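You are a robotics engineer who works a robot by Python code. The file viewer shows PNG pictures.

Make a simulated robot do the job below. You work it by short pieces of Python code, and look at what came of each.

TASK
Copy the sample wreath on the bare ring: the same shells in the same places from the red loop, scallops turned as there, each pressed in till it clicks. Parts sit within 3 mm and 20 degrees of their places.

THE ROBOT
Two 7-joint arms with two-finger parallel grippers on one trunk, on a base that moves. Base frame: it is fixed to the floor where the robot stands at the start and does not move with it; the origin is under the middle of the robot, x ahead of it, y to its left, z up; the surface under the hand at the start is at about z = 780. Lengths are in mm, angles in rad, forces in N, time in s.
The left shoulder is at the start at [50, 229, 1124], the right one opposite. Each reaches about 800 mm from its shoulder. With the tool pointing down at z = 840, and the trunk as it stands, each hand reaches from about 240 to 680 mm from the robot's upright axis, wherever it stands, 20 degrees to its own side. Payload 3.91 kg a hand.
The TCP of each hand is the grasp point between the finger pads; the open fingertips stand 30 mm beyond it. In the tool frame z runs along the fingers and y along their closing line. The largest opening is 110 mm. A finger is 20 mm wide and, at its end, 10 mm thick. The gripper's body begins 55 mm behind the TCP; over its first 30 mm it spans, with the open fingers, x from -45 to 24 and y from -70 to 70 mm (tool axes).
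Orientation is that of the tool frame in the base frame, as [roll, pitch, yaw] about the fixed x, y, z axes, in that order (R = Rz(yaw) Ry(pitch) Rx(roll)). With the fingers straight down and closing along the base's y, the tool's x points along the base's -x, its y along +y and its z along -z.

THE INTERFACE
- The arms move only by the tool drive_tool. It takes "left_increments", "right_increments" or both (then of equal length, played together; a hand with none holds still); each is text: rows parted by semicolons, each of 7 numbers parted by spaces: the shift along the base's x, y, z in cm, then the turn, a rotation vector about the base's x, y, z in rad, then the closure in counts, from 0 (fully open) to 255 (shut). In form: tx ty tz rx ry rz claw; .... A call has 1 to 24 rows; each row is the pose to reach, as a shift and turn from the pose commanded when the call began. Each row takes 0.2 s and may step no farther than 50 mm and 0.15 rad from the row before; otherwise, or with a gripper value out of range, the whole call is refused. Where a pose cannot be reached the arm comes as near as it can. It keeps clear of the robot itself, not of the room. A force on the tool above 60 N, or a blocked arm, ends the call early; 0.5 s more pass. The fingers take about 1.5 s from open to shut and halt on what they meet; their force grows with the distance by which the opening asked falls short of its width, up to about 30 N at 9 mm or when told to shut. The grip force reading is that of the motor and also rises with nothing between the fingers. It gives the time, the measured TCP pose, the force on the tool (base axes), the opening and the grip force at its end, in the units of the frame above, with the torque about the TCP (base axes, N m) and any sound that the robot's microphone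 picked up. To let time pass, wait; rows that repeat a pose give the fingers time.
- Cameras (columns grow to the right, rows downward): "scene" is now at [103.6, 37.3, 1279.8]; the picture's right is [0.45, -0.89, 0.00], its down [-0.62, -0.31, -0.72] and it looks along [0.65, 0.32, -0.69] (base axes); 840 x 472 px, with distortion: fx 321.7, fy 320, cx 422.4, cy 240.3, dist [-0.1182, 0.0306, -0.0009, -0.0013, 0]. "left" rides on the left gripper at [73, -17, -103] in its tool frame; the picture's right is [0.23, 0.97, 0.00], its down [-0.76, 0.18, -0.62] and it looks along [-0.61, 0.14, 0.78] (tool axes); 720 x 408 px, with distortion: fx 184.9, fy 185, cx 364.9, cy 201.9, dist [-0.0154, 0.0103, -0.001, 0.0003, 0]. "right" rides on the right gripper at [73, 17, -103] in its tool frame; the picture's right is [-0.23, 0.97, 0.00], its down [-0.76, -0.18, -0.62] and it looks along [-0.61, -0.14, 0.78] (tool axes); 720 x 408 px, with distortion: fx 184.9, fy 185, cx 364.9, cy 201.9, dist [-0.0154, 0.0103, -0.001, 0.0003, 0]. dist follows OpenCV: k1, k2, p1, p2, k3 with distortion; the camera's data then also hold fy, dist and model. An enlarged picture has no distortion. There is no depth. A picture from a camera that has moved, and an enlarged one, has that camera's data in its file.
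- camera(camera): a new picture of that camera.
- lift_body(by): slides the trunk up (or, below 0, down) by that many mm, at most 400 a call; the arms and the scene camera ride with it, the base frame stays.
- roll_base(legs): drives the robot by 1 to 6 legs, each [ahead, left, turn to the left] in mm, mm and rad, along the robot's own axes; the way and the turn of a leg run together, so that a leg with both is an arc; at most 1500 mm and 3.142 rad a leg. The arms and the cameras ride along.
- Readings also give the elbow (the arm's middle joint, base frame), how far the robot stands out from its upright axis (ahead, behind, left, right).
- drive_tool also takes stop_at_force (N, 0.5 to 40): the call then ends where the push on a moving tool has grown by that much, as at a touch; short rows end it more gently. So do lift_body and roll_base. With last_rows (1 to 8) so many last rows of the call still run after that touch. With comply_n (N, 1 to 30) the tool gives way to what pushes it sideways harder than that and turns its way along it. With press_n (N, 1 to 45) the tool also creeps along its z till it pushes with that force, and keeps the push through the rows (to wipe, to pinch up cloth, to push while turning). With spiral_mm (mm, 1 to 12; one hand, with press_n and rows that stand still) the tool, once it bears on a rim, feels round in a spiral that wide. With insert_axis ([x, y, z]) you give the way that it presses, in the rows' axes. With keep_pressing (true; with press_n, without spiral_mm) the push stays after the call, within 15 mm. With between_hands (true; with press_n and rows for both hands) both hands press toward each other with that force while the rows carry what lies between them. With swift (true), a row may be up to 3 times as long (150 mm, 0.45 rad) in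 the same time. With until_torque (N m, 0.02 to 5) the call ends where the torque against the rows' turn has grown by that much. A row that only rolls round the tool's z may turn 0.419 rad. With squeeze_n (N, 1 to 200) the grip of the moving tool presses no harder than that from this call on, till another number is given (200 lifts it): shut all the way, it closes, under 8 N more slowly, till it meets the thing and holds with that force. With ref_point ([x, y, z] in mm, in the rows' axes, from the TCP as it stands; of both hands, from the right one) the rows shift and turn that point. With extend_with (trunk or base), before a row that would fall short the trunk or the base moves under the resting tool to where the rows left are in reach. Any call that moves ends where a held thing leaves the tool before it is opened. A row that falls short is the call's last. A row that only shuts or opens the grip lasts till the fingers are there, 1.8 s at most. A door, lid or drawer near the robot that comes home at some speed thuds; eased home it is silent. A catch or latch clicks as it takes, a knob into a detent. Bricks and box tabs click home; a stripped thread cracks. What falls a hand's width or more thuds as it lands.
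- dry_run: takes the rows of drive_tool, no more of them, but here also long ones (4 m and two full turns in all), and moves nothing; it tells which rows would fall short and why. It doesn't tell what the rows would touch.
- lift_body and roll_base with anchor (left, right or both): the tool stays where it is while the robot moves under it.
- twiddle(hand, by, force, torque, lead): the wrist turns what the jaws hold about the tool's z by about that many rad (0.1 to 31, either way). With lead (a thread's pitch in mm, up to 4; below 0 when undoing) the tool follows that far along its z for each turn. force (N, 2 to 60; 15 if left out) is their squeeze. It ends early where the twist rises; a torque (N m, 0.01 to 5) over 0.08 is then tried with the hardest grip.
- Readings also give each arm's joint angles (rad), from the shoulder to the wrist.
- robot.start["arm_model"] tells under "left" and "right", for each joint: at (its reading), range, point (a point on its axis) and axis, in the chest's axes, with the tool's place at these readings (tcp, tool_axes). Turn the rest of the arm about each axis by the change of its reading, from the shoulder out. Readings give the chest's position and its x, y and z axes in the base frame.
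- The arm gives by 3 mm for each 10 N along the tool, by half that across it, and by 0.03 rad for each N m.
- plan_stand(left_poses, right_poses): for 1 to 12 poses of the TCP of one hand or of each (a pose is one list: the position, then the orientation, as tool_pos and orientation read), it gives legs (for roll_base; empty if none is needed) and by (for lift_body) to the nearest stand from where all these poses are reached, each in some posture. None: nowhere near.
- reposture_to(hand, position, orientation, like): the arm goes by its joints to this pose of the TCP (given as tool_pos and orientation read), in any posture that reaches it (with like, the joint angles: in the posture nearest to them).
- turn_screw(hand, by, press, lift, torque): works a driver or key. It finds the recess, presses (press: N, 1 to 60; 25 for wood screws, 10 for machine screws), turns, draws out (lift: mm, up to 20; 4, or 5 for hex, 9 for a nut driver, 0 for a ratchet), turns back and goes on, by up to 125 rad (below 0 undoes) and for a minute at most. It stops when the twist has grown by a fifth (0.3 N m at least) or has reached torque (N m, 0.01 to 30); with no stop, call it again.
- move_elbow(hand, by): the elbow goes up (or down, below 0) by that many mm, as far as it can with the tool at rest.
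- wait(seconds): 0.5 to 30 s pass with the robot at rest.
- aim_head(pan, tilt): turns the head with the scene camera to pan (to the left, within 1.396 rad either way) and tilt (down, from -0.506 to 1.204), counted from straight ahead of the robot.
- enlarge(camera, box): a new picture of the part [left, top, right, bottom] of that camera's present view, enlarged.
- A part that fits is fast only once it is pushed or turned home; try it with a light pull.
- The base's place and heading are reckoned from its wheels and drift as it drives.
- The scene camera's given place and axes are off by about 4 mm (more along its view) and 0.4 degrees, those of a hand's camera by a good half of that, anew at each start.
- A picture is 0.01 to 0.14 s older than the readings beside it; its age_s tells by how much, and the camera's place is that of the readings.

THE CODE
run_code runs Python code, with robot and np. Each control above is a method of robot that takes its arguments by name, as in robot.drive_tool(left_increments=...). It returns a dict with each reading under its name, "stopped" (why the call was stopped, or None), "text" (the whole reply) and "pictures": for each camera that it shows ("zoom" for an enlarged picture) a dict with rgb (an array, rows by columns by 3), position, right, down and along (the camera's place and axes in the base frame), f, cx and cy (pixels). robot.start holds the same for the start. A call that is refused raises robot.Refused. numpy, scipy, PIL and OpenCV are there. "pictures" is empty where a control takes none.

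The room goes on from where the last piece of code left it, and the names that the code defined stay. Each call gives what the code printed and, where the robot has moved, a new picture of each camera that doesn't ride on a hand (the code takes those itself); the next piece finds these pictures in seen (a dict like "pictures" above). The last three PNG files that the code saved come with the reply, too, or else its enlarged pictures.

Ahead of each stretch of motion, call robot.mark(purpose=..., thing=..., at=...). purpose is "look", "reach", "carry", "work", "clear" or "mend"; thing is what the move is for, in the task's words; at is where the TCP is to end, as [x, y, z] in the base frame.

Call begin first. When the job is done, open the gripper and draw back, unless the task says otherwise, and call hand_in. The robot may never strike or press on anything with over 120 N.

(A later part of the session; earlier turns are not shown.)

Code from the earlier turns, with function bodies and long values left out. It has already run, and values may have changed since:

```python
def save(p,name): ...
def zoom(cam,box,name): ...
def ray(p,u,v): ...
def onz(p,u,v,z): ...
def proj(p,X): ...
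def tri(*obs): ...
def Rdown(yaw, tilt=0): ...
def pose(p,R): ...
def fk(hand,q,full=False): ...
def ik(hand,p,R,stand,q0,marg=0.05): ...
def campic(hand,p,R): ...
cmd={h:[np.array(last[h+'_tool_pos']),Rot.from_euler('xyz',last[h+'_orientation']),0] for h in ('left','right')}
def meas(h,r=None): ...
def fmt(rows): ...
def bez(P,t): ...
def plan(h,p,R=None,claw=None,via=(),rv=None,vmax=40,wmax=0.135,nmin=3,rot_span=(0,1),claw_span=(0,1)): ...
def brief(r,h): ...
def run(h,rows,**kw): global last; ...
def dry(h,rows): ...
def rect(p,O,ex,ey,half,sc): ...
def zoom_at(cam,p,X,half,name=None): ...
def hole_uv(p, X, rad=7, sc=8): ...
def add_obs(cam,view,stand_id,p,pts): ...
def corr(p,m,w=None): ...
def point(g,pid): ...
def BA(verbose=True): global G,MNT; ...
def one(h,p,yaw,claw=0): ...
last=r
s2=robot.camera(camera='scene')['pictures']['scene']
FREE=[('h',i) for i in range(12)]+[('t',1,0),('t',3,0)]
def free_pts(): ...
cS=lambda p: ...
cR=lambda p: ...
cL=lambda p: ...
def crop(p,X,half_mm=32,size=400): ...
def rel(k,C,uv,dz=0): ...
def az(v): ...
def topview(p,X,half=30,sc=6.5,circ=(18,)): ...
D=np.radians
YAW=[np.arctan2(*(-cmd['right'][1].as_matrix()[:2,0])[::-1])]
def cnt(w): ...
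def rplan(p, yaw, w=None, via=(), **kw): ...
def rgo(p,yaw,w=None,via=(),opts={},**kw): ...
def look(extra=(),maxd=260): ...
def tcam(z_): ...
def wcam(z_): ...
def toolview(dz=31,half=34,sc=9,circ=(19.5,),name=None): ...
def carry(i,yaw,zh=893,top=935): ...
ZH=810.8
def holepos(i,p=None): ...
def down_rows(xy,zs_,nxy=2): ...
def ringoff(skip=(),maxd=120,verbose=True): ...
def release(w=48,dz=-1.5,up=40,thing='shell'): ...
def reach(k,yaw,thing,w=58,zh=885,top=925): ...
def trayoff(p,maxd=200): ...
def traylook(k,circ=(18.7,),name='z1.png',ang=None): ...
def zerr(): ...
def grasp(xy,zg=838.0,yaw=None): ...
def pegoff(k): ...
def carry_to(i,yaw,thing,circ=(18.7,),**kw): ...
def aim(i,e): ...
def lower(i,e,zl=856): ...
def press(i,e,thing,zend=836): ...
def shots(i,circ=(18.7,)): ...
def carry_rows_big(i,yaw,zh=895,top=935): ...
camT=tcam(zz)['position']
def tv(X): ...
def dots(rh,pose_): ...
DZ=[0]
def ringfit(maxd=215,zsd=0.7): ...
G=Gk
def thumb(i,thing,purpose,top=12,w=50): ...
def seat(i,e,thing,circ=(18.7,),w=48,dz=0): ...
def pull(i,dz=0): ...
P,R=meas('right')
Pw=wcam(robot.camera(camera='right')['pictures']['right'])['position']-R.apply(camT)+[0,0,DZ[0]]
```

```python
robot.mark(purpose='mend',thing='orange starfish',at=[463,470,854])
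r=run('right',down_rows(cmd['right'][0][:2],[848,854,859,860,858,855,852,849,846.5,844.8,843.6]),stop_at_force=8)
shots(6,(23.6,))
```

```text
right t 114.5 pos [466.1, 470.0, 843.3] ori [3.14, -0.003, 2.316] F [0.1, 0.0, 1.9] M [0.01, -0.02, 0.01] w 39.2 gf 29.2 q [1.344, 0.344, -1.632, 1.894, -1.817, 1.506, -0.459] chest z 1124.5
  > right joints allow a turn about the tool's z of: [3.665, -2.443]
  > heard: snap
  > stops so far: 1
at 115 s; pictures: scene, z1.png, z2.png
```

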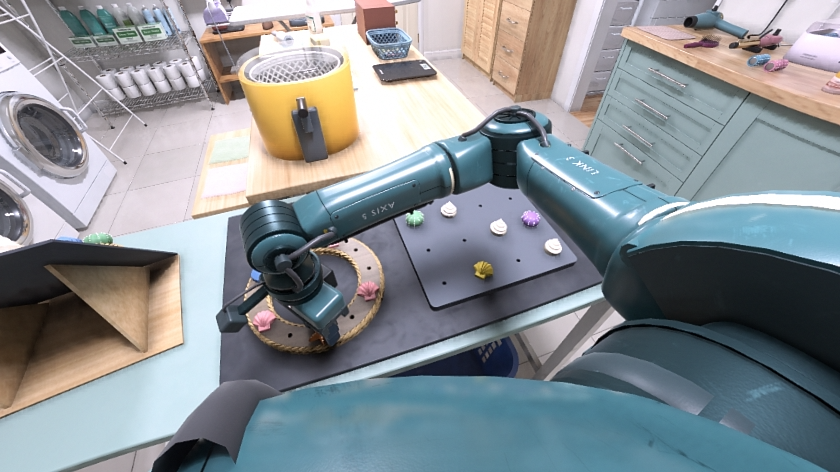

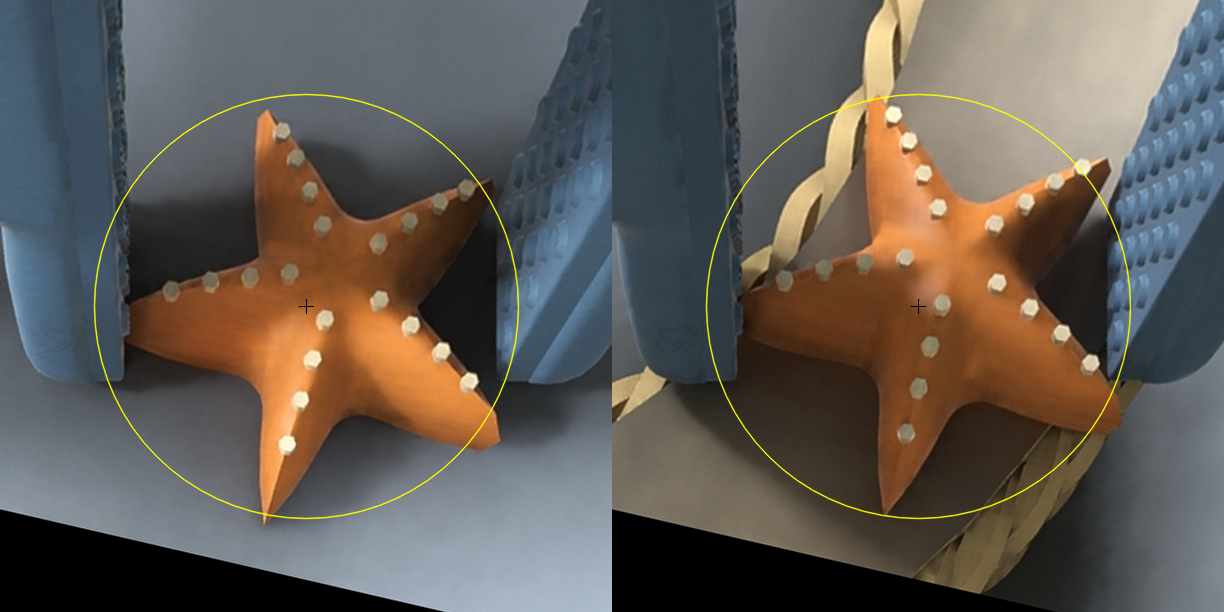

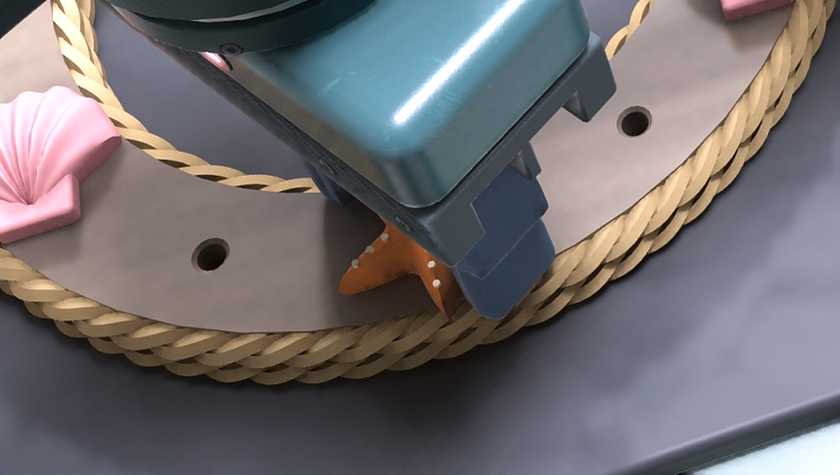

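```python
robot.mark(purpose='work',thing='orange starfish',at=[465.6,469.8,845])
r=run('right',down_rows(cmd['right'][0][:2],[844.4,845.1,845.1,845.1]))
if 'pop' not in r['text'] and r['right_wrist_force'][2]<-1:
    FREE.remove(('h',6))
    release(w=54,dz=-1.3,thing='orange starfish')
    if 'pop' not in last['text']:
        reach((3,1),D(-54),'blue limpet shell')
        T=traylook((3,1),circ=(19.5,)); zoom_at('scene',s2,[550,480,811],130,'z2.png')
```

```text
right t 115.4 pos [466.2, 469.3, 841.8] ori [3.14, -0.003, 2.316] F [0.7, -0.2, -0.7] M [0.02, -0.02, -0.02] w 39.2 gf 29.8 q [1.344, 0.344, -1.632, 1.894, -1.819, 1.506, -0.459] chest z 1124.4
  > left_mean force: [0.43, -0.47, 0.15]
  > right_mean force: [0.62, -0.36, -0.91]
  > right joints allow a turn about the tool's z of: [3.665, -2.443]
  > stops so far: 1
at 115 s; pictures: scene
```

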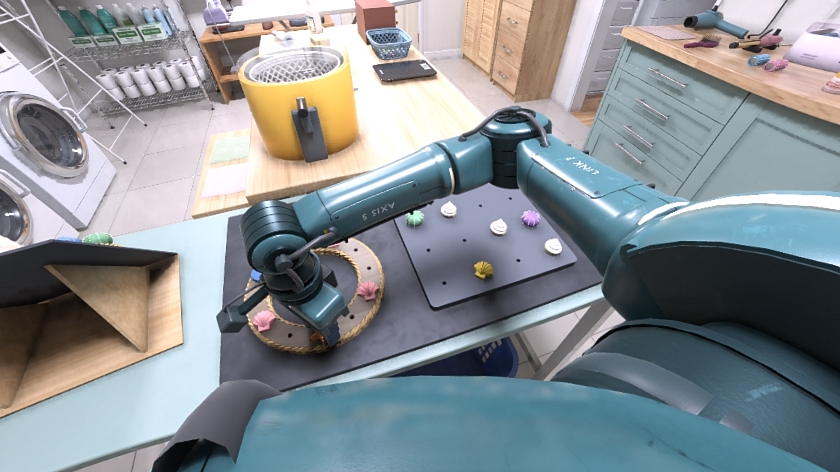

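```python
r=run('right',down_rows(cmd['right'][0][:2],[846.2,846.2,846.2]))
if 'pop' not in r['text'] and r['right_wrist_force'][2]<-1.3:
    FREE.remove(('h',6))
    release(w=54,dz=-1.5,thing='orange starfish')
    if 'pop' not in last['text']:
        reach((3,1),D(-54),'blue limpet shell')
        T=traylook((3,1),circ=(19.5,)); zoom_at('scene',s2,[550,480,811],130,'z2.png')
```

```text
right t 116.1 pos [465.4, 468.9, 845.0] ori [-3.141, -0.005, 2.316] F [-0.6, 0.3, -2.7] M [0.05, 0.03, 0.02] w 39.2 gf 29.0 q [1.346, 0.346, -1.63, 1.894, -1.813, 1.506, -0.461] chest z 1124.4
  > left_mean force: [-0.21, -0.2, 0.25]
  > right_mean force: [0.21, 0.24, -2.06]
  > right joints allow a turn about the tool's z of: [3.665, -2.443]
  > stops so far: 1
right t 117.7 pos [467.1, 469.2, 886.9] ori [3.141, -0.005, 2.313] F [0.2, 1.2, -0.6] M [0.02, -0.01, 0.0] w 54.3 gf 0.0 q [1.41, 0.349, -1.567, 1.925, -1.73, 1.571, -0.449] chest z 1124.4
  > right joints allow a turn about the tool's z of: [3.491, -2.443]
  > heard: pop
  > stops so far: 1
at 118 s; pictures: scene
```

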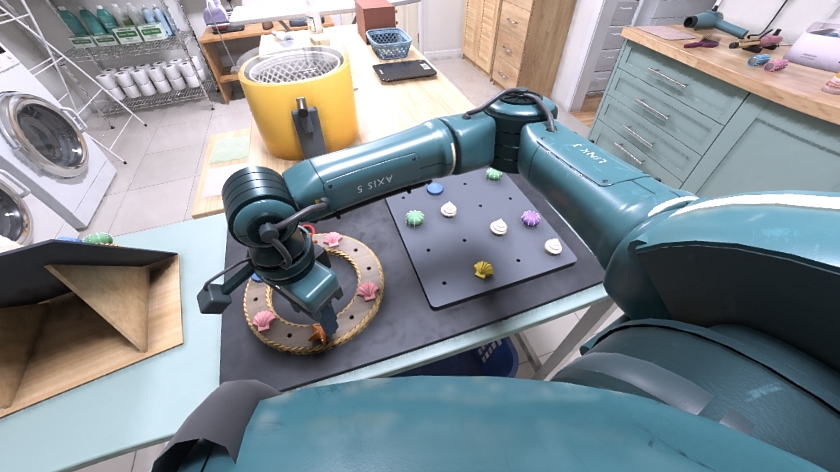

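```python
ringfit(zsd=2); p=robot.camera(camera='right')['pictures']['right']
zh_=zoom_at('right',p,point(G,('h',6)),45,'z1.png'); zs_=zoom_at('scene',s2,point(G,('h',6)),45,'z2.png'); zoom_at('right',p,[540,480,812],150,'z3.png')
```

```text
ring [561.4  482.14] 6.56 moved [-0.55  0.45] tcp z 885.2 res {5: [0.0, -0.0], 7: [0.0, 0.1], 9: [-0.2, -0.0], 11: [0.1, -0.2]}
at 118 s; pictures: z1.png, z2.png, z3.png
```

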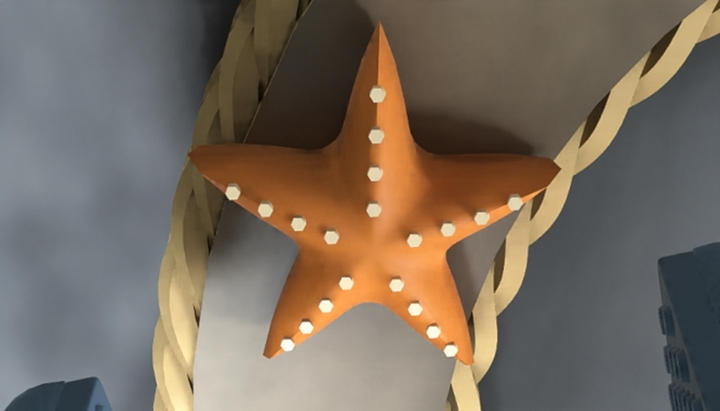

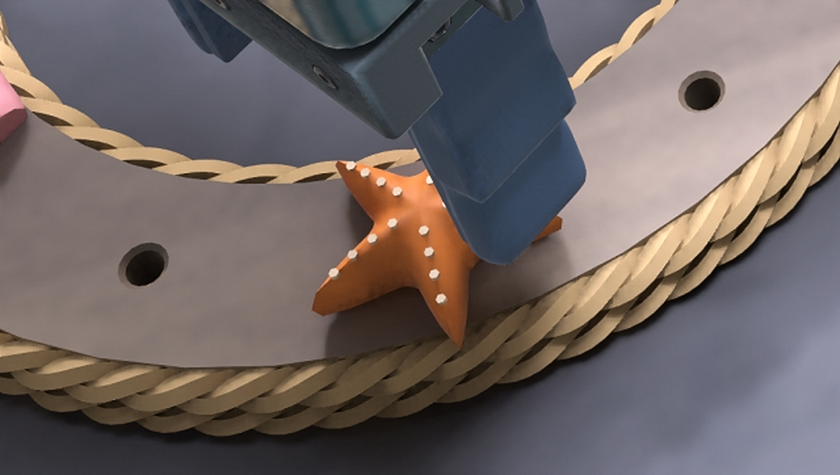

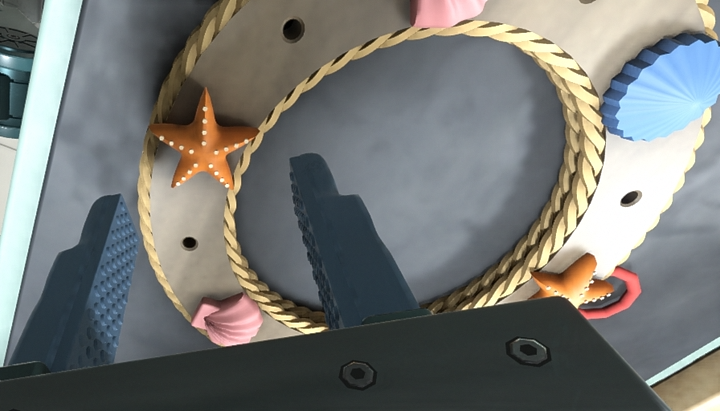

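```python
ch=wcam(zh_); ch['position']=ch['position']+[0,0,DZ[0]]; cs=cS(zs_)
off=[]
for i in (5,7):
    X=point(G,('h',i)); X[2]=ZH; off.append(hole_uv(cs,X)[2]-X)
print(off); cs['position']=cs['position']-np.mean(off,0)
for nm,a_,b_ in [('d4',(377,94),(333,272)),('d4',(233,191),(441,299)),('d4',(515,202),(351,165)),('d1',(374,209),(392,223)),('d1',(331,237),(423,230)),('d1',(414,240),(397,191)),('tip',(380,21),(322,316)),('tip',(192,148),(459,347))]: print(nm,tri((ch,*a_),(cs,*b_)))
print(point(G,('h',6)))
```

```text
[array([ 0.78, -0.43,  0.  ]), array([ 1.45, -0.2 ,  0.  ])]
d4 (array([454.4, 486.2, 823.3]), [0.1, 0.1])
d4 (array([445.4, 468.3, 822.8]), [0.1, 0.1])
d4 (array([474.3, 483.1, 822.9]), [0.0, 0.0])
d1 (array([459.9, 475.5, 825.9]), [0.1, 0.1])
d1 (array([457.2, 470.3, 826.1]), [0.1, 0.1])
d1 (array([465.7, 474.6, 825.9]), [0.1, 0.1])
tip (array([452.1, 490.6, 813. ]), [0.3, 0.3])
tip (array([439.8, 467.3, 814.7]), [0.0, 0.0])
[462.13 470.73 810.5 ]
at 118 s; pictures: none, as the robot has not moved
```

```python
xy=aim(6,(0.5,-0.7)); p0=cmd['right'][0]; d=(xy-p0[:2])/10
robot.mark(purpose='mend',thing='orange starfish',at=[float(xy[0]),float(xy[1]),854.0])
zs_l=[882,877,872,868,865,862,859.5,857.5,856,854.5,853,851.5,850.5,850.5]; cl=[165,200,235,255]+[255]*10
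rows=[[*(d*min(1,(i+1)/4)),(zq-p0[2])/10,0,0,0,c] for i,(zq,c) in enumerate(zip(zs_l,cl))]
r=run('right',rows,stop_at_force=18); zoom_at('scene',s2,point(G,('h',6)),45,'z2.png')
```

```text
right t 120.7 pos [462.2, 470.7, 854.9] ori [3.141, -0.004, 2.314] F [-0.2, -2.7, 11.2] M [-0.08, -0.01, -0.02] w 0.1 gf 23.9 q [1.358, 0.34, -1.614, 1.906, -1.798, 1.525, -0.449] chest z 1124.5
  > right joints allow a turn about the tool's z of: [3.665, -2.443]
  > heard: snap
  > stops so far: 1
at 121 s; pictures: scene, z2.png
```

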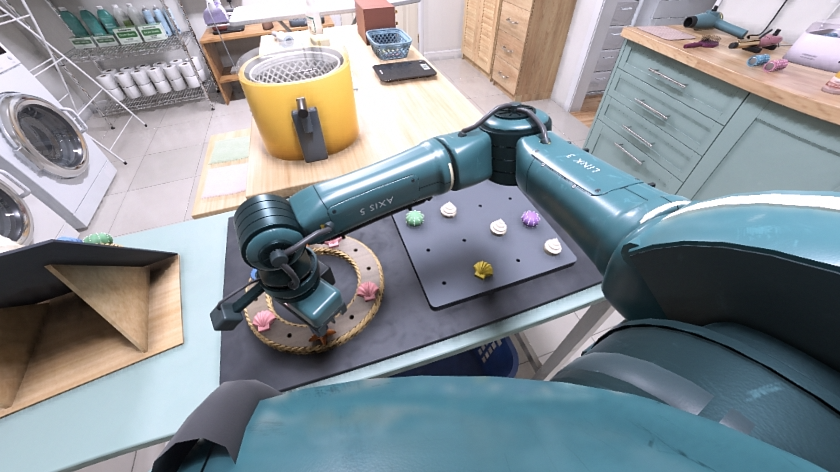

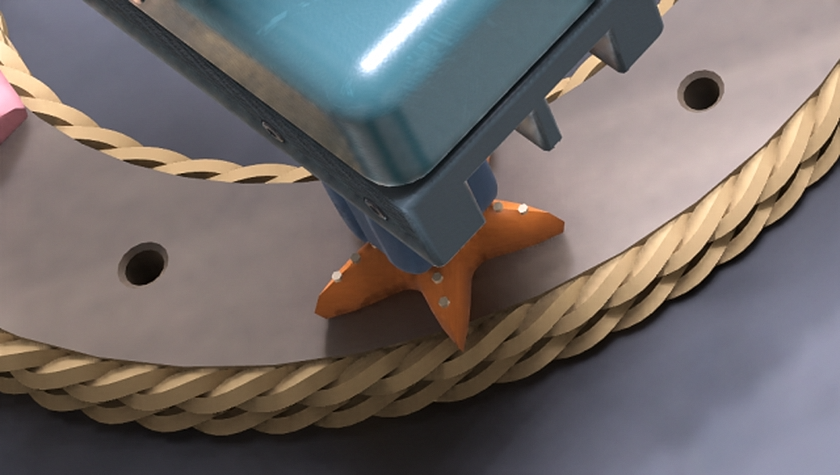

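```python
def release(w=48,dz=-1.7,up=42,thing='shell'):
    p0=cmd['right'][0]; robot.mark(purpose='clear',thing=thing,at=[float(p0[0]),float(p0[1]),float(p0[2]+up)])
    rows=[[0,0,dz/10,0,0,0,255]]+[[0,0,dz/10,0,0,0,cnt(w)]]*3+[[0,0,up*a/10,0,0,0,cnt(w)] for a in (0.1,0.5,1)]
    return run('right',rows)
robot.mark(purpose='clear',thing='orange starfish',at=[462,471,885])
r=rgo(np.r_[cmd['right'][0][:2],885],YAW[0],20,claw_span=(0.5,1))
if 'pop' not in r['text']:
    reach((3,1),D(-54),'blue limpet shell')
    T=traylook((3,1),circ=(19.5,)); zoom_at('scene',s2,[550,480,811],130,'z2.png')
```

```text
right t 121.9 pos [463.5, 471.0, 884.2] ori [-3.141, -0.004, 2.314] F [0.1, -0.5, -0.5] M [0.0, 0.0, -0.04] w 20.0 gf 0.0 q [1.405, 0.342, -1.569, 1.925, -1.733, 1.571, -0.44] chest z 1125.1
  > right joints allow a turn about the tool's z of: [3.491, -2.443]
  > stops so far: 1
right t 124.7 pos [761.2, 209.9, 882.0] ori [-3.14, 0.0, 2.201] F [-0.1, 1.4, -0.7] M [-0.01, -0.04, 0.0] w 58.1 gf 0.0 q [1.422, 0.773, -1.477, 1.122, -1.663, 1.515, -1.564] chest z 1125.2
  > right joints allow a turn about the tool's z of: [4.538, -1.396]
  > stops so far: 1
tray offsets [((1, 1), array([-1.4 , -0.05])), ((3, 2), array([-0.57,  1.15])), ((2, 2), array([-0.12,  1.05]))]
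T [761.48 210.5  806.7 ] cmd [762.05 209.45 885.  ] meas [761.2 209.9 882. ] camz 883.0
at 125 s; pictures: scene, z1.png, z2.png
```

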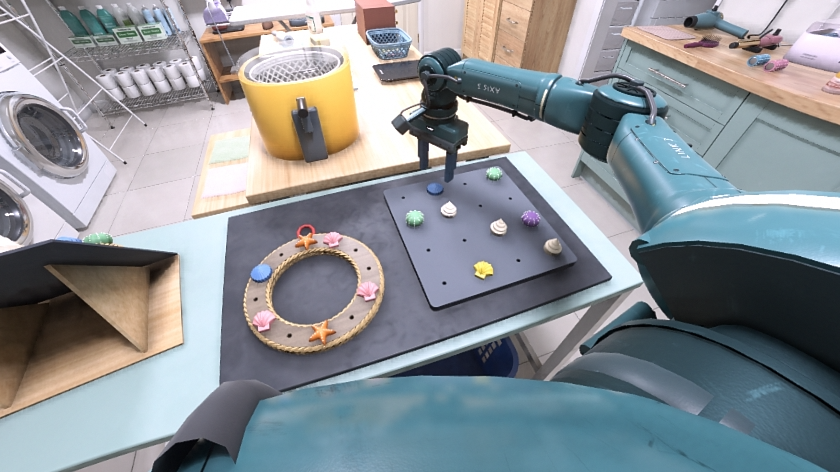

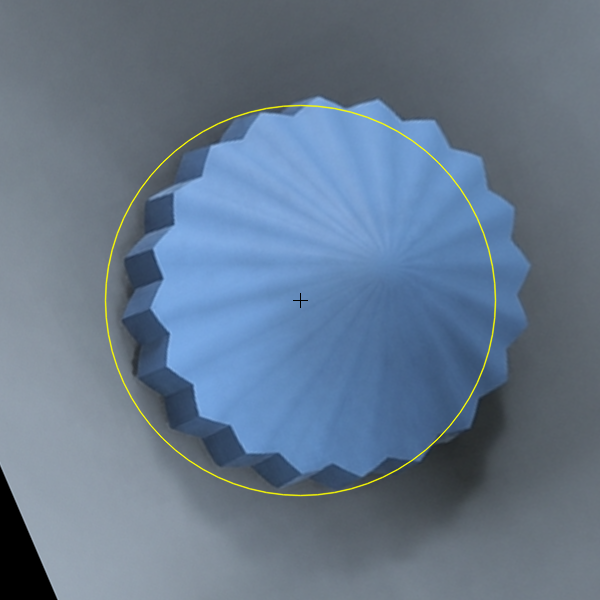

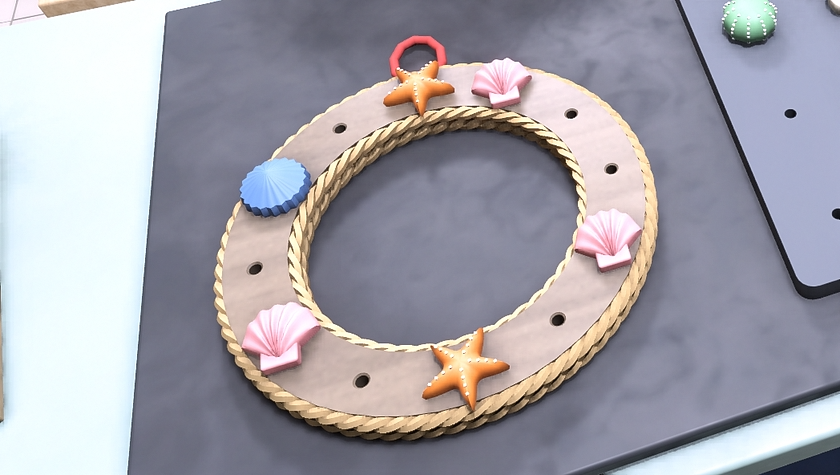

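```python
cmd['right'][0][2]-=1.2
r=grasp([762.0,209.9],zg=838.3)
im0=toolview(circ=(19.5,),name='z1.png')
if 33<r['right_grip_width']<37 and np.linalg.norm(r['right_wrist_force'])<5:
    e=pegoff((3,1)); FREE.append(('t',3,1))
    r=carry_to(5,D(-54),'blue limpet shell',circ=(19.5,))
```

```text
right t 126.6 pos [762.0, 210.4, 838.0] ori [-3.14, 0.002, 2.201] F [-0.1, 0.0, 0.2] M [0.01, 0.02, 0.01] w 34.9 gf 30.1 q [1.347, 0.752, -1.492, 1.084, -1.684, 1.428, -1.576] chest z 1125.2
  > left_mean force: [-0.1, -0.25, -0.17]
  > right_mean force: [0.12, -0.13, 0.06]
  > right joints allow a turn about the tool's z of: [4.538, -1.396]
  > stops so far: 1
tray offsets [((3, 0), array([ 0.13, -0.43])), ((1, 1), array([-0.68,  0.24])), ((3, 2), array([0.08, 1.61]))]
peg in tool [-0.25 -0.02]
right t 129.7 pos [480.2, 422.7, 895.1] ori [-3.138, 0.0, 2.201] F [0.3, -0.7, 0.5] M [-0.02, 0.03, 0.01] w 34.9 gf 29.6 q [1.424, 0.508, -1.555, 2.025, -1.709, 1.58, -0.394] chest z 1126.1
  > right joints allow a turn about the tool's z of: [3.491, -2.618]
  > stops so far: 1
ring [562.03 481.83] 6.62 moved [ 0.63 -0.31] tcp z 894.2 res {2: [0.1, -0.1], 5: [-0.0, 0.0], 7: [-0.0, 0.0], 11: [-0.0, 0.1]}
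at 130 s; pictures: scene, z1.png
```

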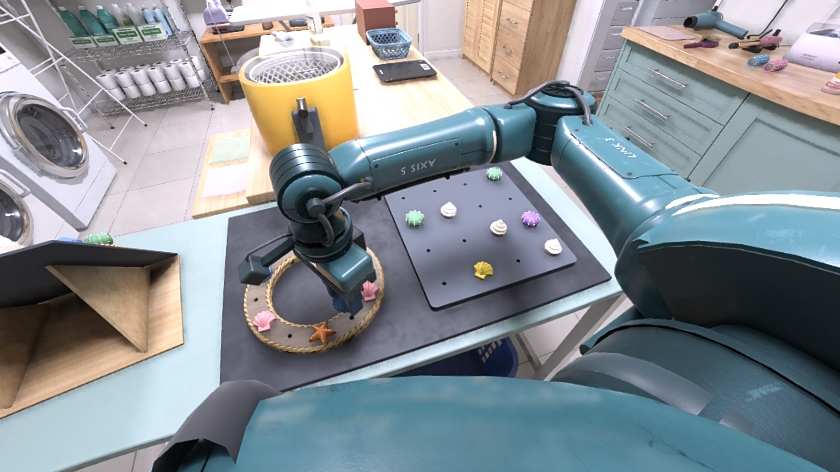

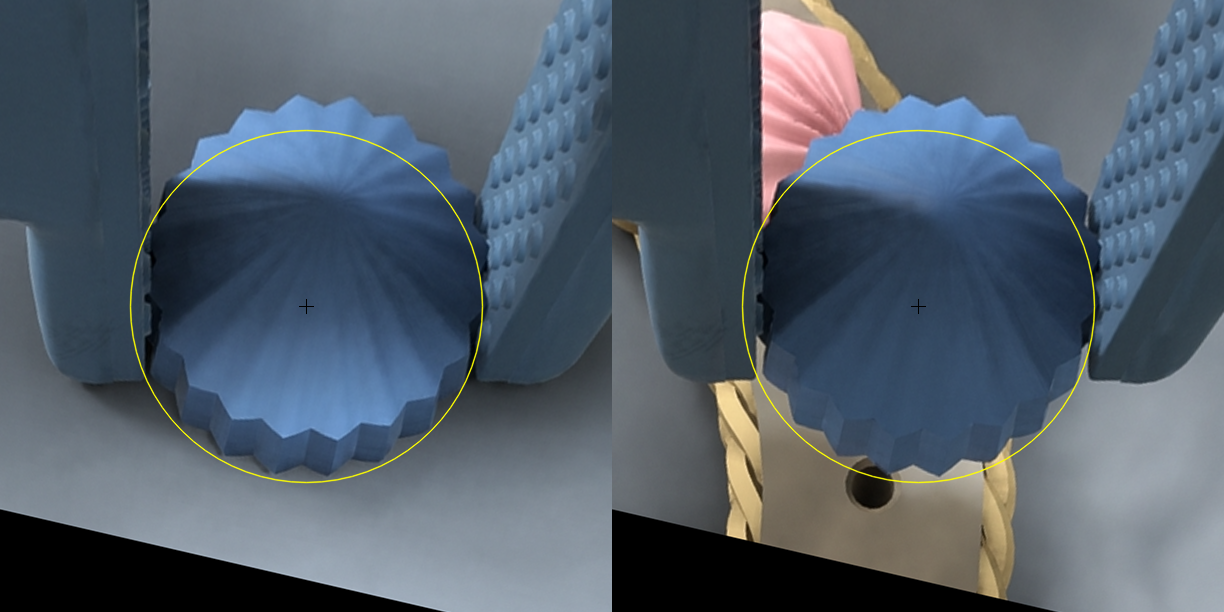

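```python
def seat(i,e,thing,circ=(18.7,),w=48,dz=0):
    lower(i,e,856.5+dz); xy=aim(i,e); d=xy-cmd['right'][0][:2]; assert np.linalg.norm(d)<2.5,d
    robot.mark(purpose='work',thing=thing,at=[float(xy[0]),float(xy[1]),843.0+dz])
    r=run('right',down_rows(xy,np.array([854.7,852.3,849.7,847.2,845,843.3,841.8,840.3,839,838,837.7])+dz,nxy=1),stop_at_force=22)
    if 'snap' not in r['text'] or 'pop' in r['text'] or r['right_tool_pos'][2]>845.5+dz: shots(i,circ); print('NOT SEATED'); return False
    if not pull(i,dz) or 'pop' in last['text']: shots(i,circ); print('PULL UNCLEAR'); return False
    release(w=w,thing=thing); return 'pop' not in last['text']
if seat(5,np.array([-0.4,-0.7]),'blue limpet shell',circ=(19.5,),dz=0.2):
    reach((1,2),D(-57),'white whelk shell',w=56)
    T=traylook((1,2),circ=(16.8,))
```

```text
right t 131.0 pos [482.1, 422.1, 855.5] ori [-3.138, -0.001, 2.201] F [-0.7, -0.2, 0.0] M [0.03, 0.01, 0.05] w 34.9 gf 29.5 q [1.358, 0.506, -1.609, 1.995, -1.798, 1.522, -0.412] chest z 1126.1
  > right joints allow a turn about the tool's z of: [3.491, -2.618]
  > stops so far: 1
ring [561.32 482.22] 6.62 moved [-0.71  0.39] tcp z 855.9 res {11: [0.0, -0.0]}
left to correct [-0.71  0.39]
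right t 133.3 pos [480.8, 422.9, 844.6] ori [-3.14, 0.0, 2.201] F [-0.8, -3.1, 14.1] M [-0.07, 0.02, 0.0] w 34.9 gf 30.3 q [1.335, 0.503, -1.627, 1.984, -1.829, 1.501, -0.414] chest z 1126.1
  > right joints allow a turn about the tool's z of: [3.665, -2.618]
  > heard: snap
  > stops so far: 1
right t 134.2 pos [480.8, 422.9, 844.8] ori [-3.138, -0.001, 2.201] F [1.4, 0.5, -2.5] M [-0.02, -0.01, 0.01] w 34.9 gf 29.8 q [1.337, 0.504, -1.625, 1.986, -1.826, 1.503, -0.412] chest z 1125.7
  > right joints allow a turn about the tool's z of: [3.665, -2.618]
  > stops so far: 1
pull -2.5 True
right t 136.2 pos [482.1, 423.7, 887.5] ori [-3.138, -0.001, 2.201] F [0.2, -0.2, -0.2] M [0.0, 0.0, -0.01] w 48.0 gf 0.0 q [1.407, 0.506, -1.559, 2.019, -1.728, 1.573, -0.398] chest z 1125.8
  > right joints allow a turn about the tool's z of: [3.491, -2.618]
  > stops so far: 1
right t 138.9 pos [611.7, 115.2, 886.1] ori [-3.137, 0.001, 2.148] F [0.2, -0.3, -0.2] M [0.02, -0.01, -0.03] w 53.9 gf 0.0 q [1.333, 1.356, -1.463, 1.88, -1.658, 1.471, -1.333] chest z 1125.8
  > right joints allow a turn about the tool's z of: [4.189, -1.571]
  > stops so far: 1
tray offsets [((1, 1), array([-0.85,  1.25])), ((3, 2), array([-0.5 ,  2.15])), ((2, 2), array([-0.76,  2.15])), ((0, 2), array([-1.5 ,  2.04])), ((3, 1), array([-0.46,  1.33]))]
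T [610.72 118.64 806.7 ] cmd [611.47 116.59 885.  ] meas [611.7 115.2 886.1] camz 884.8
at 139 s; pictures: scene, z1.png
```

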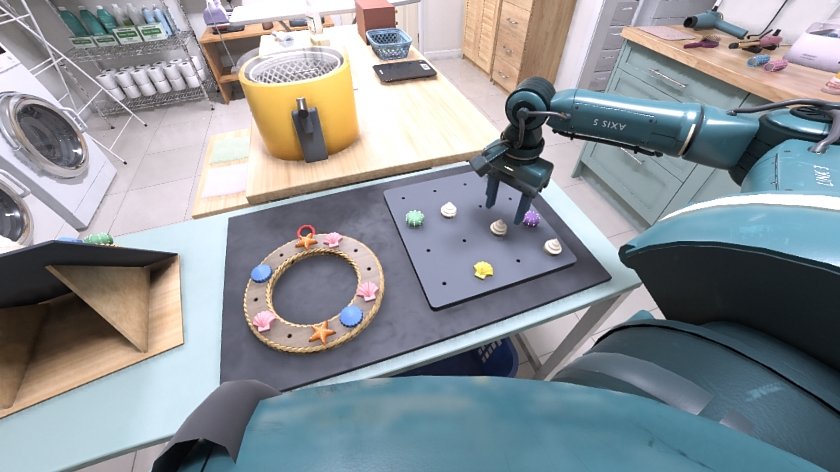

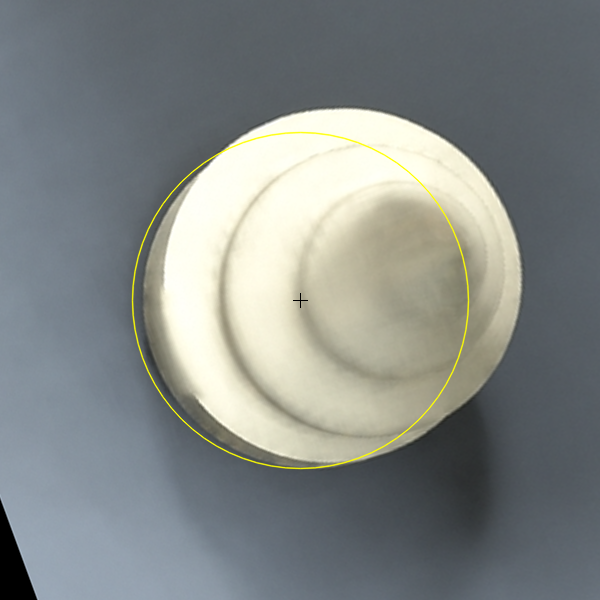

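```python
def lower(i,e,zl=856):
    xy=aim(i,e); p0=cmd['right'][0]
    r=rgo(np.r_[xy,zl],YAW[0],via=[np.r_[xy,p0[2]-12]],vmax=14); ringfit(maxd=125); print('left to correct',aim(i,e)-cmd['right'][0][:2]); return r
G[10]=75.7
r=grasp([611.4,118.2],zg=838.8)
im0=toolview(circ=(16.8,),name='z1.png')
if 29<r['right_grip_width']<35 and np.linalg.norm(r['right_wrist_force'])<5:
    e=pegoff((1,2)); FREE.append(('t',1,2))
    r=carry_to(11,D(-60),'white whelk shell',circ=(16.8,))
```

```text
right t 140.7 pos [611.0, 118.3, 840.2] ori [-3.137, 0.001, 2.148] F [0.1, 0.5, 0.9] M [0.0, -0.01, -0.01] w 30.1 gf 29.8 q [1.316, 1.325, -1.585, 1.847, -1.705, 1.342, -1.321] chest z 1125.3
  > left_mean force: [0.02, -0.05, 0.25]
  > right_mean force: [0.19, 0.03, -0.42]
  > right joints allow a turn about the tool's z of: [4.189, -1.571]
  > stops so far: 1
tray offsets [((1, 1), array([-0.61,  0.12])), ((3, 2), array([-0.36,  0.87])), ((2, 2), array([-0.5 ,  0.73])), ((0, 2), array([-1.2,  0.6])), ((3, 1), array([-0.35,  0.22]))]
peg in tool [-0.07 -0.63]
right t 144.2 pos [640.5, 542.7, 894.1] ori [-3.138, 0.003, 2.094] F [0.2, 0.1, 0.0] M [0.0, 0.02, 0.0] w 30.1 gf 29.7 q [1.466, 0.054, -1.524, 0.995, -1.681, 1.553, -0.862] chest z 1124.8
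  > right joints allow a turn about the tool's z of: [3.84, -2.094]
  > stops so far: 1
ring [562.64 482.32] 6.62 moved [1.32 0.1 ] tcp z 892.8 res {3: [0.1, -0.1], 7: [-0.1, 0.1], 9: [0.0, -0.0], 11: [0.0, 0.0]}
at 144 s; pictures: scene, z1.png
```

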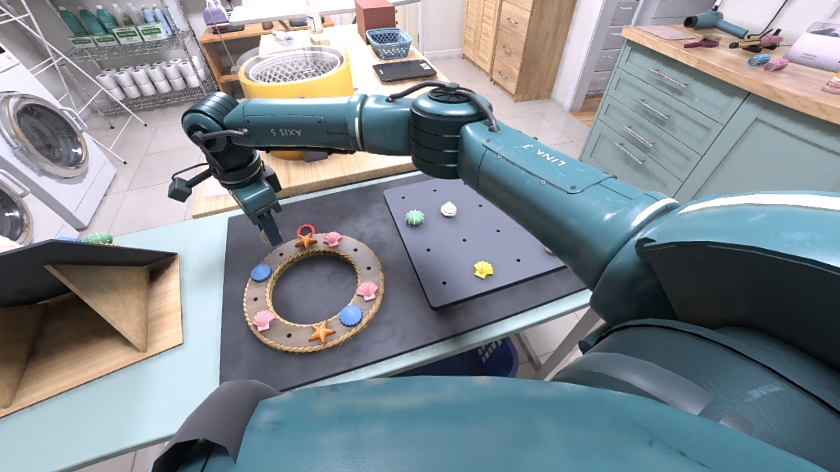

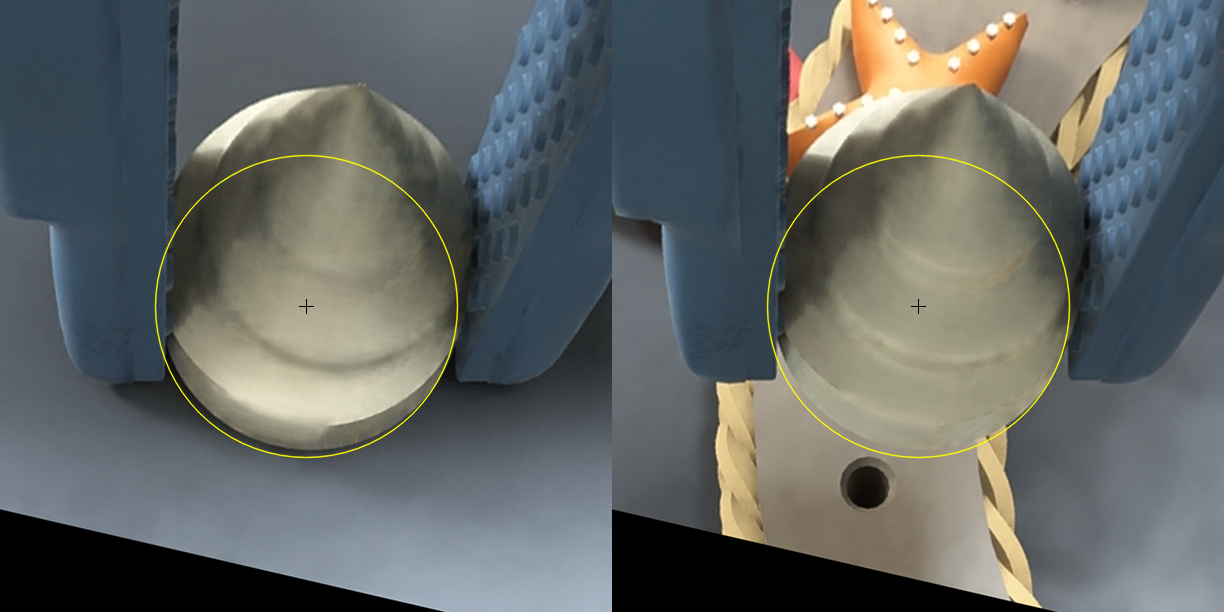

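```python
if seat(11,np.array([-0.3,-0.65]),'white whelk shell',circ=(16.8,),w=44,dz=0.8):
    reach((0,3),D(-85),'white whelk shell',w=56,top=935)
    T=traylook((0,3),circ=(16.8,))
```

```text
right t 145.3 pos [642.9, 543.7, 856.4] ori [-3.138, 0.001, 2.094] F [0.6, -1.0, 0.0] M [0.01, -0.01, -0.01] w 30.1 gf 29.8 q [1.408, 0.037, -1.553, 0.949, -1.709, 1.492, -0.887] chest z 1124.8
  > right joints allow a turn about the tool's z of: [3.84, -2.094]
  > stops so far: 1
ring [561.76 482.51] 6.62 moved [-0.87  0.19] tcp z 856.4 res {9: [0.0, -0.0]}
left to correct [-0.87  0.19]
right t 147.7 pos [641.8, 540.9, 843.8] ori [-3.138, 0.003, 2.094] F [-3.2, -5.4, 12.2] M [-0.11, 0.11, -0.02] w 30.1 gf 29.8 q [1.388, 0.03, -1.562, 0.932, -1.717, 1.471, -0.894] chest z 1123.9
  > right joints allow a turn about the tool's z of: [3.84, -2.094]
  > heard: snap
  > stops so far: 1
right t 148.7 pos [641.5, 541.8, 845.5] ori [-3.14, 0.002, 2.094] F [0.0, 0.5, -2.1] M [0.02, 0.0, -0.02] w 30.1 gf 30.0 q [1.391, 0.035, -1.562, 0.944, -1.717, 1.47, -0.888] chest z 1124.8
  > right joints allow a turn about the tool's z of: [3.84, -2.094]
  > stops so far: 1
pull -2.1 True
right t 150.7 pos [641.7, 542.7, 886.8] ori [-3.14, 0.002, 2.094] F [-0.2, -0.7, -0.4] M [0.0, -0.01, 0.01] w 44.3 gf 0.1 q [1.457, 0.051, -1.532, 0.988, -1.684, 1.538, -0.867] chest z 1124.9
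  > right joints allow a turn about the tool's z of: [3.84, -2.094]
  > stops so far: 1
right t 154.5 pos [540.8, 31.8, 884.5] ori [-3.136, 0.004, 1.656] F [-0.4, 0.3, 0.2] M [-0.01, 0.04, 0.02] w 56.5 gf 0.1 q [1.344, 1.716, -1.525, 2.066, -1.63, 1.405, -1.007] chest z 1121.9
  > right joints allow a turn about the tool's z of: [4.014, -1.92]
  > stops so far: 1
tray offsets [((2, 3), array([-0.36,  2.  ])), ((1, 2), array([0.07, 1.45]))]
T [540.06  35.01 806.7 ] cmd [540.21  33.29 885.  ] meas [540.8  31.8 884.5] camz 883.5
at 155 s; pictures: scene, z1.png
```

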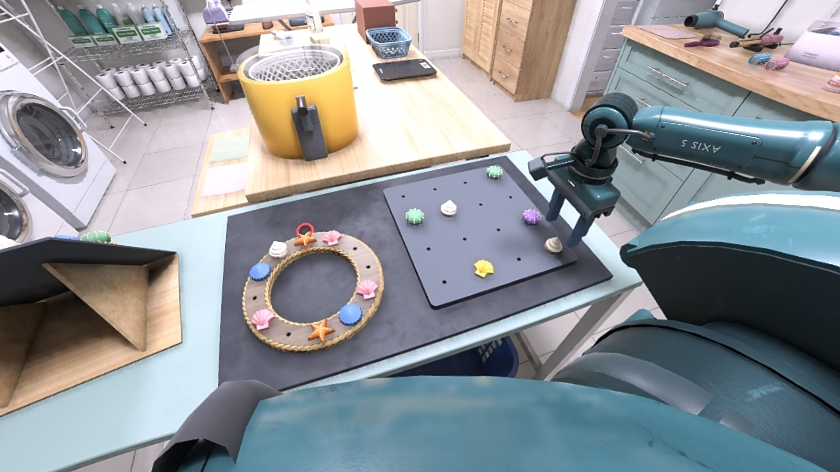

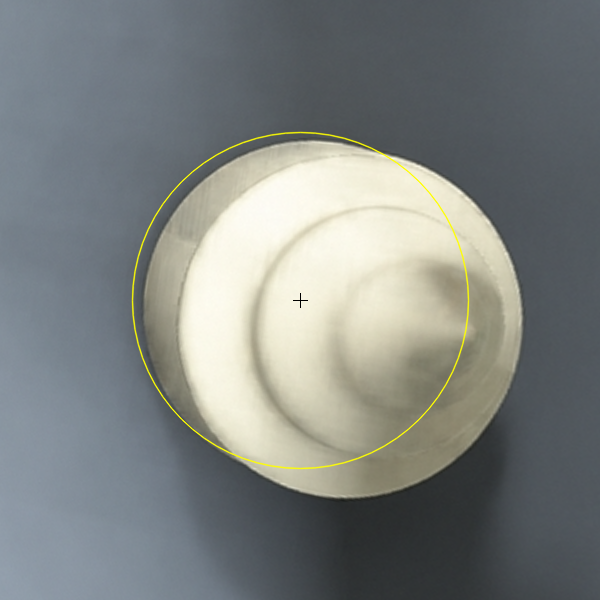

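```python
r=grasp([540.1,34.1],zg=838.8)
im0=toolview(circ=(16.8,),name='z1.png')
if 29<r['right_grip_width']<35 and np.linalg.norm(r['right_wrist_force'])<5:
    e=pegoff((0,3)); FREE.append(('t',0,3))
    r=carry_to(7,D(-108),'white whelk shell',circ=(16.8,))
```

```text
right t 156.4 pos [539.7, 34.5, 839.2] ori [-3.141, -0.002, 1.657] F [-0.5, -0.5, 0.2] M [-0.03, 0.01, 0.02] w 31.1 gf 29.9 q [1.26, 1.677, -1.599, 2.033, -1.693, 1.255, -0.993] chest z 1121.9
  > left_mean force: [-0.01, 0.0, -0.13]
  > right_mean force: [0.02, 0.08, -0.12]
  > right joints allow a turn about the tool's z of: [3.84, -1.92]
  > stops so far: 1
tray offsets [((2, 3), array([0.42, 1.22]))]
peg in tool [0.36 0.56]
right t 160.2 pos [468.9, 523.0, 895.9] ori [-3.139, 0.004, 1.259] F [-0.7, 0.1, -0.7] M [-0.01, 0.0, -0.04] w 31.0 gf 30.1 q [1.415, 0.18, -1.524, 1.735, -1.716, 1.616, 0.581] chest z 1122.4
  > right joints allow a turn about the tool's z of: [2.443, -3.491]
  > stops so far: 1
ring [562.6  482.74] 6.64 moved [0.84 0.23] tcp z 894.4 res {2: [0.0, -0.0], 3: [0.0, -0.2], 7: [0.0, 0.0], 9: [-0.1, 0.0]}
at 160 s; pictures: scene, z1.png
```

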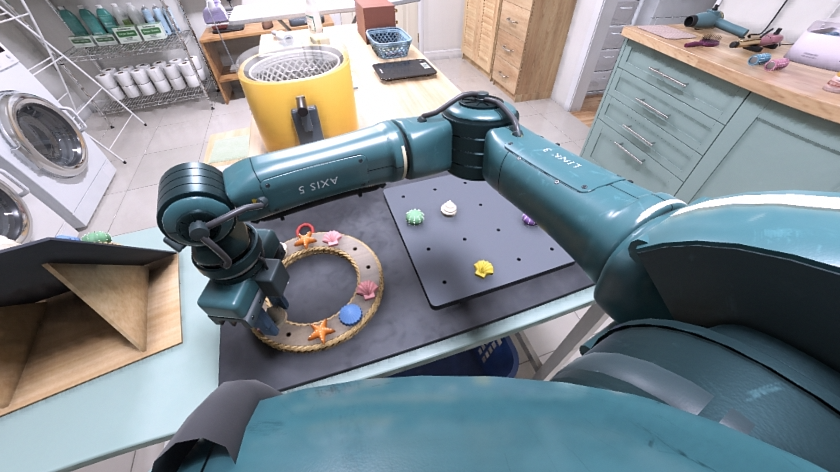

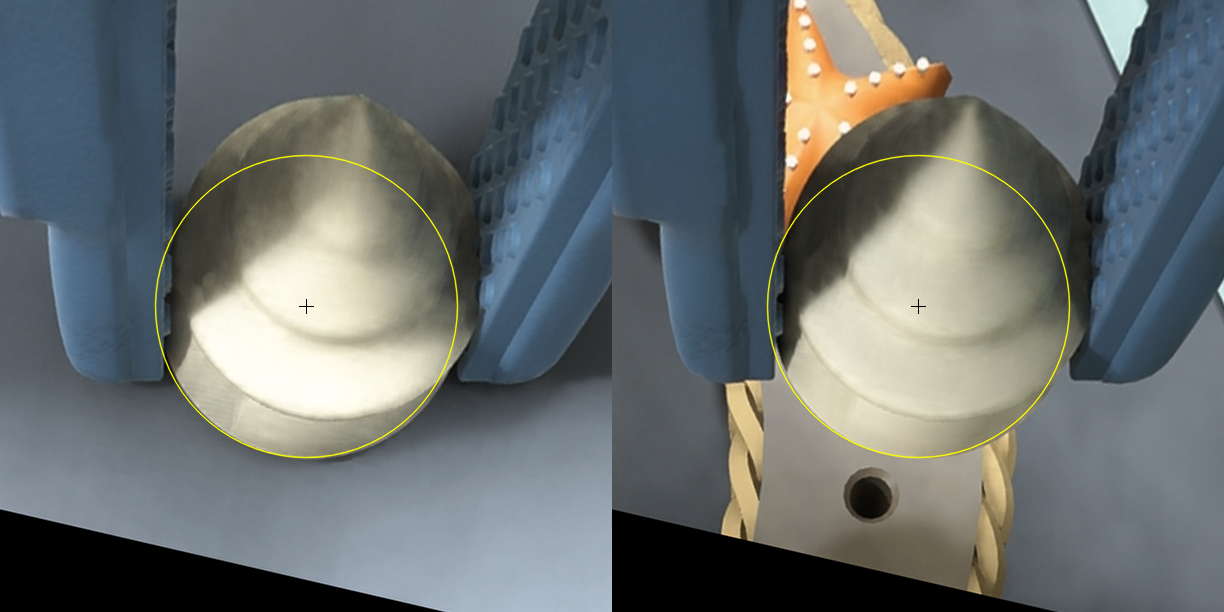

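```python
if seat(7,np.array([0.5,-0.6]),'white whelk shell',circ=(16.8,),w=44,dz=1.0):
    reach((2,1),D(-127),'white whelk shell',w=56,top=930)
    T=traylook((2,1),circ=(16.8,))
```

```text
right t 161.3 pos [471.0, 520.9, 857.3] ori [-3.141, 0.003, 1.26] F [0.0, 0.2, -0.4] M [0.0, 0.03, 0.0] w 31.0 gf 29.6 q [1.358, 0.182, -1.578, 1.709, -1.782, 1.557, 0.56] chest z 1122.4
  > right joints allow a turn about the tool's z of: [2.618, -3.491]
  > stops so far: 1
no holes seen
left to correct [0. 0.]
right t 163.7 pos [470.0, 520.7, 843.1] ori [-3.14, 0.003, 1.26] F [-3.5, -5.3, 14.9] M [-0.11, 0.08, -0.04] w 31.0 gf 29.9 q [1.335, 0.18, -1.595, 1.696, -1.803, 1.536, 0.555] chest z 1123.0
  > right joints allow a turn about the tool's z of: [2.618, -3.491]
  > heard: snap
  > stops so far: 1
right t 164.7 pos [471.7, 522.2, 845.0] ori [-3.136, 0.002, 1.258] F [-1.2, 0.1, -1.9] M [0.07, 0.08, 0.01] w 31.0 gf 29.6 q [1.339, 0.18, -1.592, 1.696, -1.799, 1.536, 0.555] chest z 1122.2
  > right joints allow a turn about the tool's z of: [2.618, -3.491]
  > stops so far: 1
pull -1.9 True
right t 166.6 pos [470.9, 522.1, 889.5] ori [-3.136, 0.002, 1.258] F [0.0, -0.2, -0.1] M [-0.02, -0.03, 0.0] w 43.6 gf 0.1 q [1.403, 0.187, -1.531, 1.73, -1.726, 1.604, 0.572] chest z 1122.3
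  > right joints allow a turn about the tool's z of: [2.443, -3.491]
  > stops so far: 1
right t 169.4 pos [683.0, 200.7, 885.3] ori [-3.135, -0.002, 0.922] F [0.6, -0.1, -0.3] M [0.0, 0.0, 0.01] w 55.0 gf 0.0 q [1.388, 1.005, -1.457, 1.576, -1.663, 1.527, -0.065] chest z 1121.2
  > right joints allow a turn about the tool's z of: [2.967, -2.793]
  > stops so far: 1
tray offsets [((1, 0), array([-1.91,  0.06])), ((0, 0), array([-2.55,  0.1 ])), ((3, 2), array([-1.53,  1.38])), ((2, 3), array([-1.77,  1.83])), ((3, 1), array([-1.42,  0.15])), ((1, 2), array([-1.65,  1.22]))]
T [680.9  201.79 806.7 ] cmd [682.61 201.1  885.  ] meas [683.  200.7 885.3] camz 884.6
at 169 s; pictures: scene, z1.png
```

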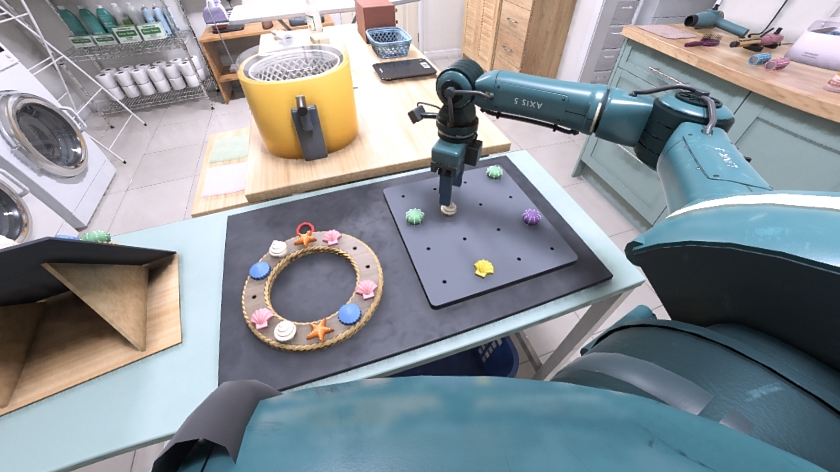

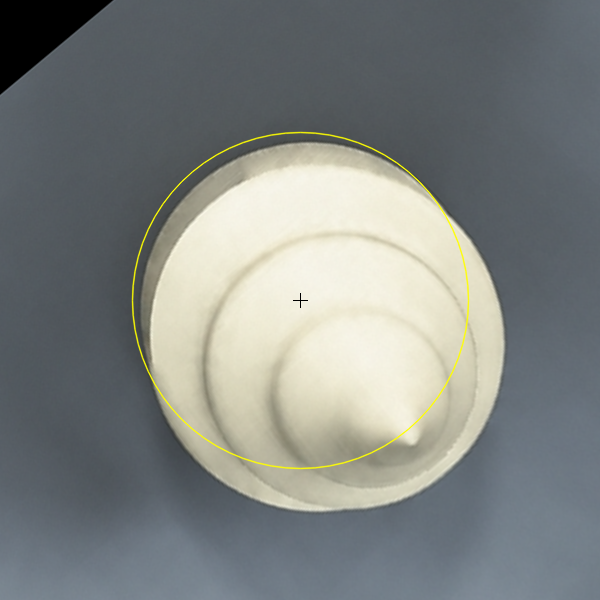

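```python
r=grasp([681.0,201.0],zg=838.8)
im0=toolview(circ=(16.8,),name='z1.png')
if 29<r['right_grip_width']<35 and np.linalg.norm(r['right_wrist_force'])<5:
    e=pegoff((2,1)); FREE.append(('t',2,1))
    r=carry_to(2,D(-143),'white whelk shell',circ=(16.8,))
```

```text
right t 171.3 pos [681.3, 201.4, 838.5] ori [-3.135, -0.002, 0.922] F [0.0, -0.6, 0.0] M [-0.03, 0.0, 0.03] w 31.1 gf 29.8 q [1.304, 0.99, -1.484, 1.553, -1.71, 1.431, -0.066] chest z 1121.2
  > left_mean force: [-0.07, 0.01, -0.04]
  > right_mean force: [-0.15, -0.01, -0.05]
  > right joints allow a turn about the tool's z of: [2.967, -2.793]
  > stops so far: 1
tray offsets [((1, 0), array([-1.08, -0.2 ])), ((3, 2), array([-0.82,  1.13])), ((2, 2), array([-0.62,  1.05])), ((3, 1), array([-0.6 ,  0.05]))]
peg in tool [1.06 0.32]
right t 173.5 pos [621.4, 403.5, 894.6] ori [-3.134, 0.0, 0.646] F [-0.1, 0.3, 0.0] M [0.0, 0.04, 0.01] w 31.1 gf 30.4 q [1.41, 0.545, -1.461, 1.585, -1.702, 1.592, 0.675] chest z 1122.9
  > right joints allow a turn about the tool's z of: [2.269, -3.665]
  > stops so far: 1
ring [563.9  483.41] 6.64 moved [1.3  0.67] tcp z 894.7 res {9: [-0.0, 0.0]}
at 174 s; pictures: scene, z1.png
```

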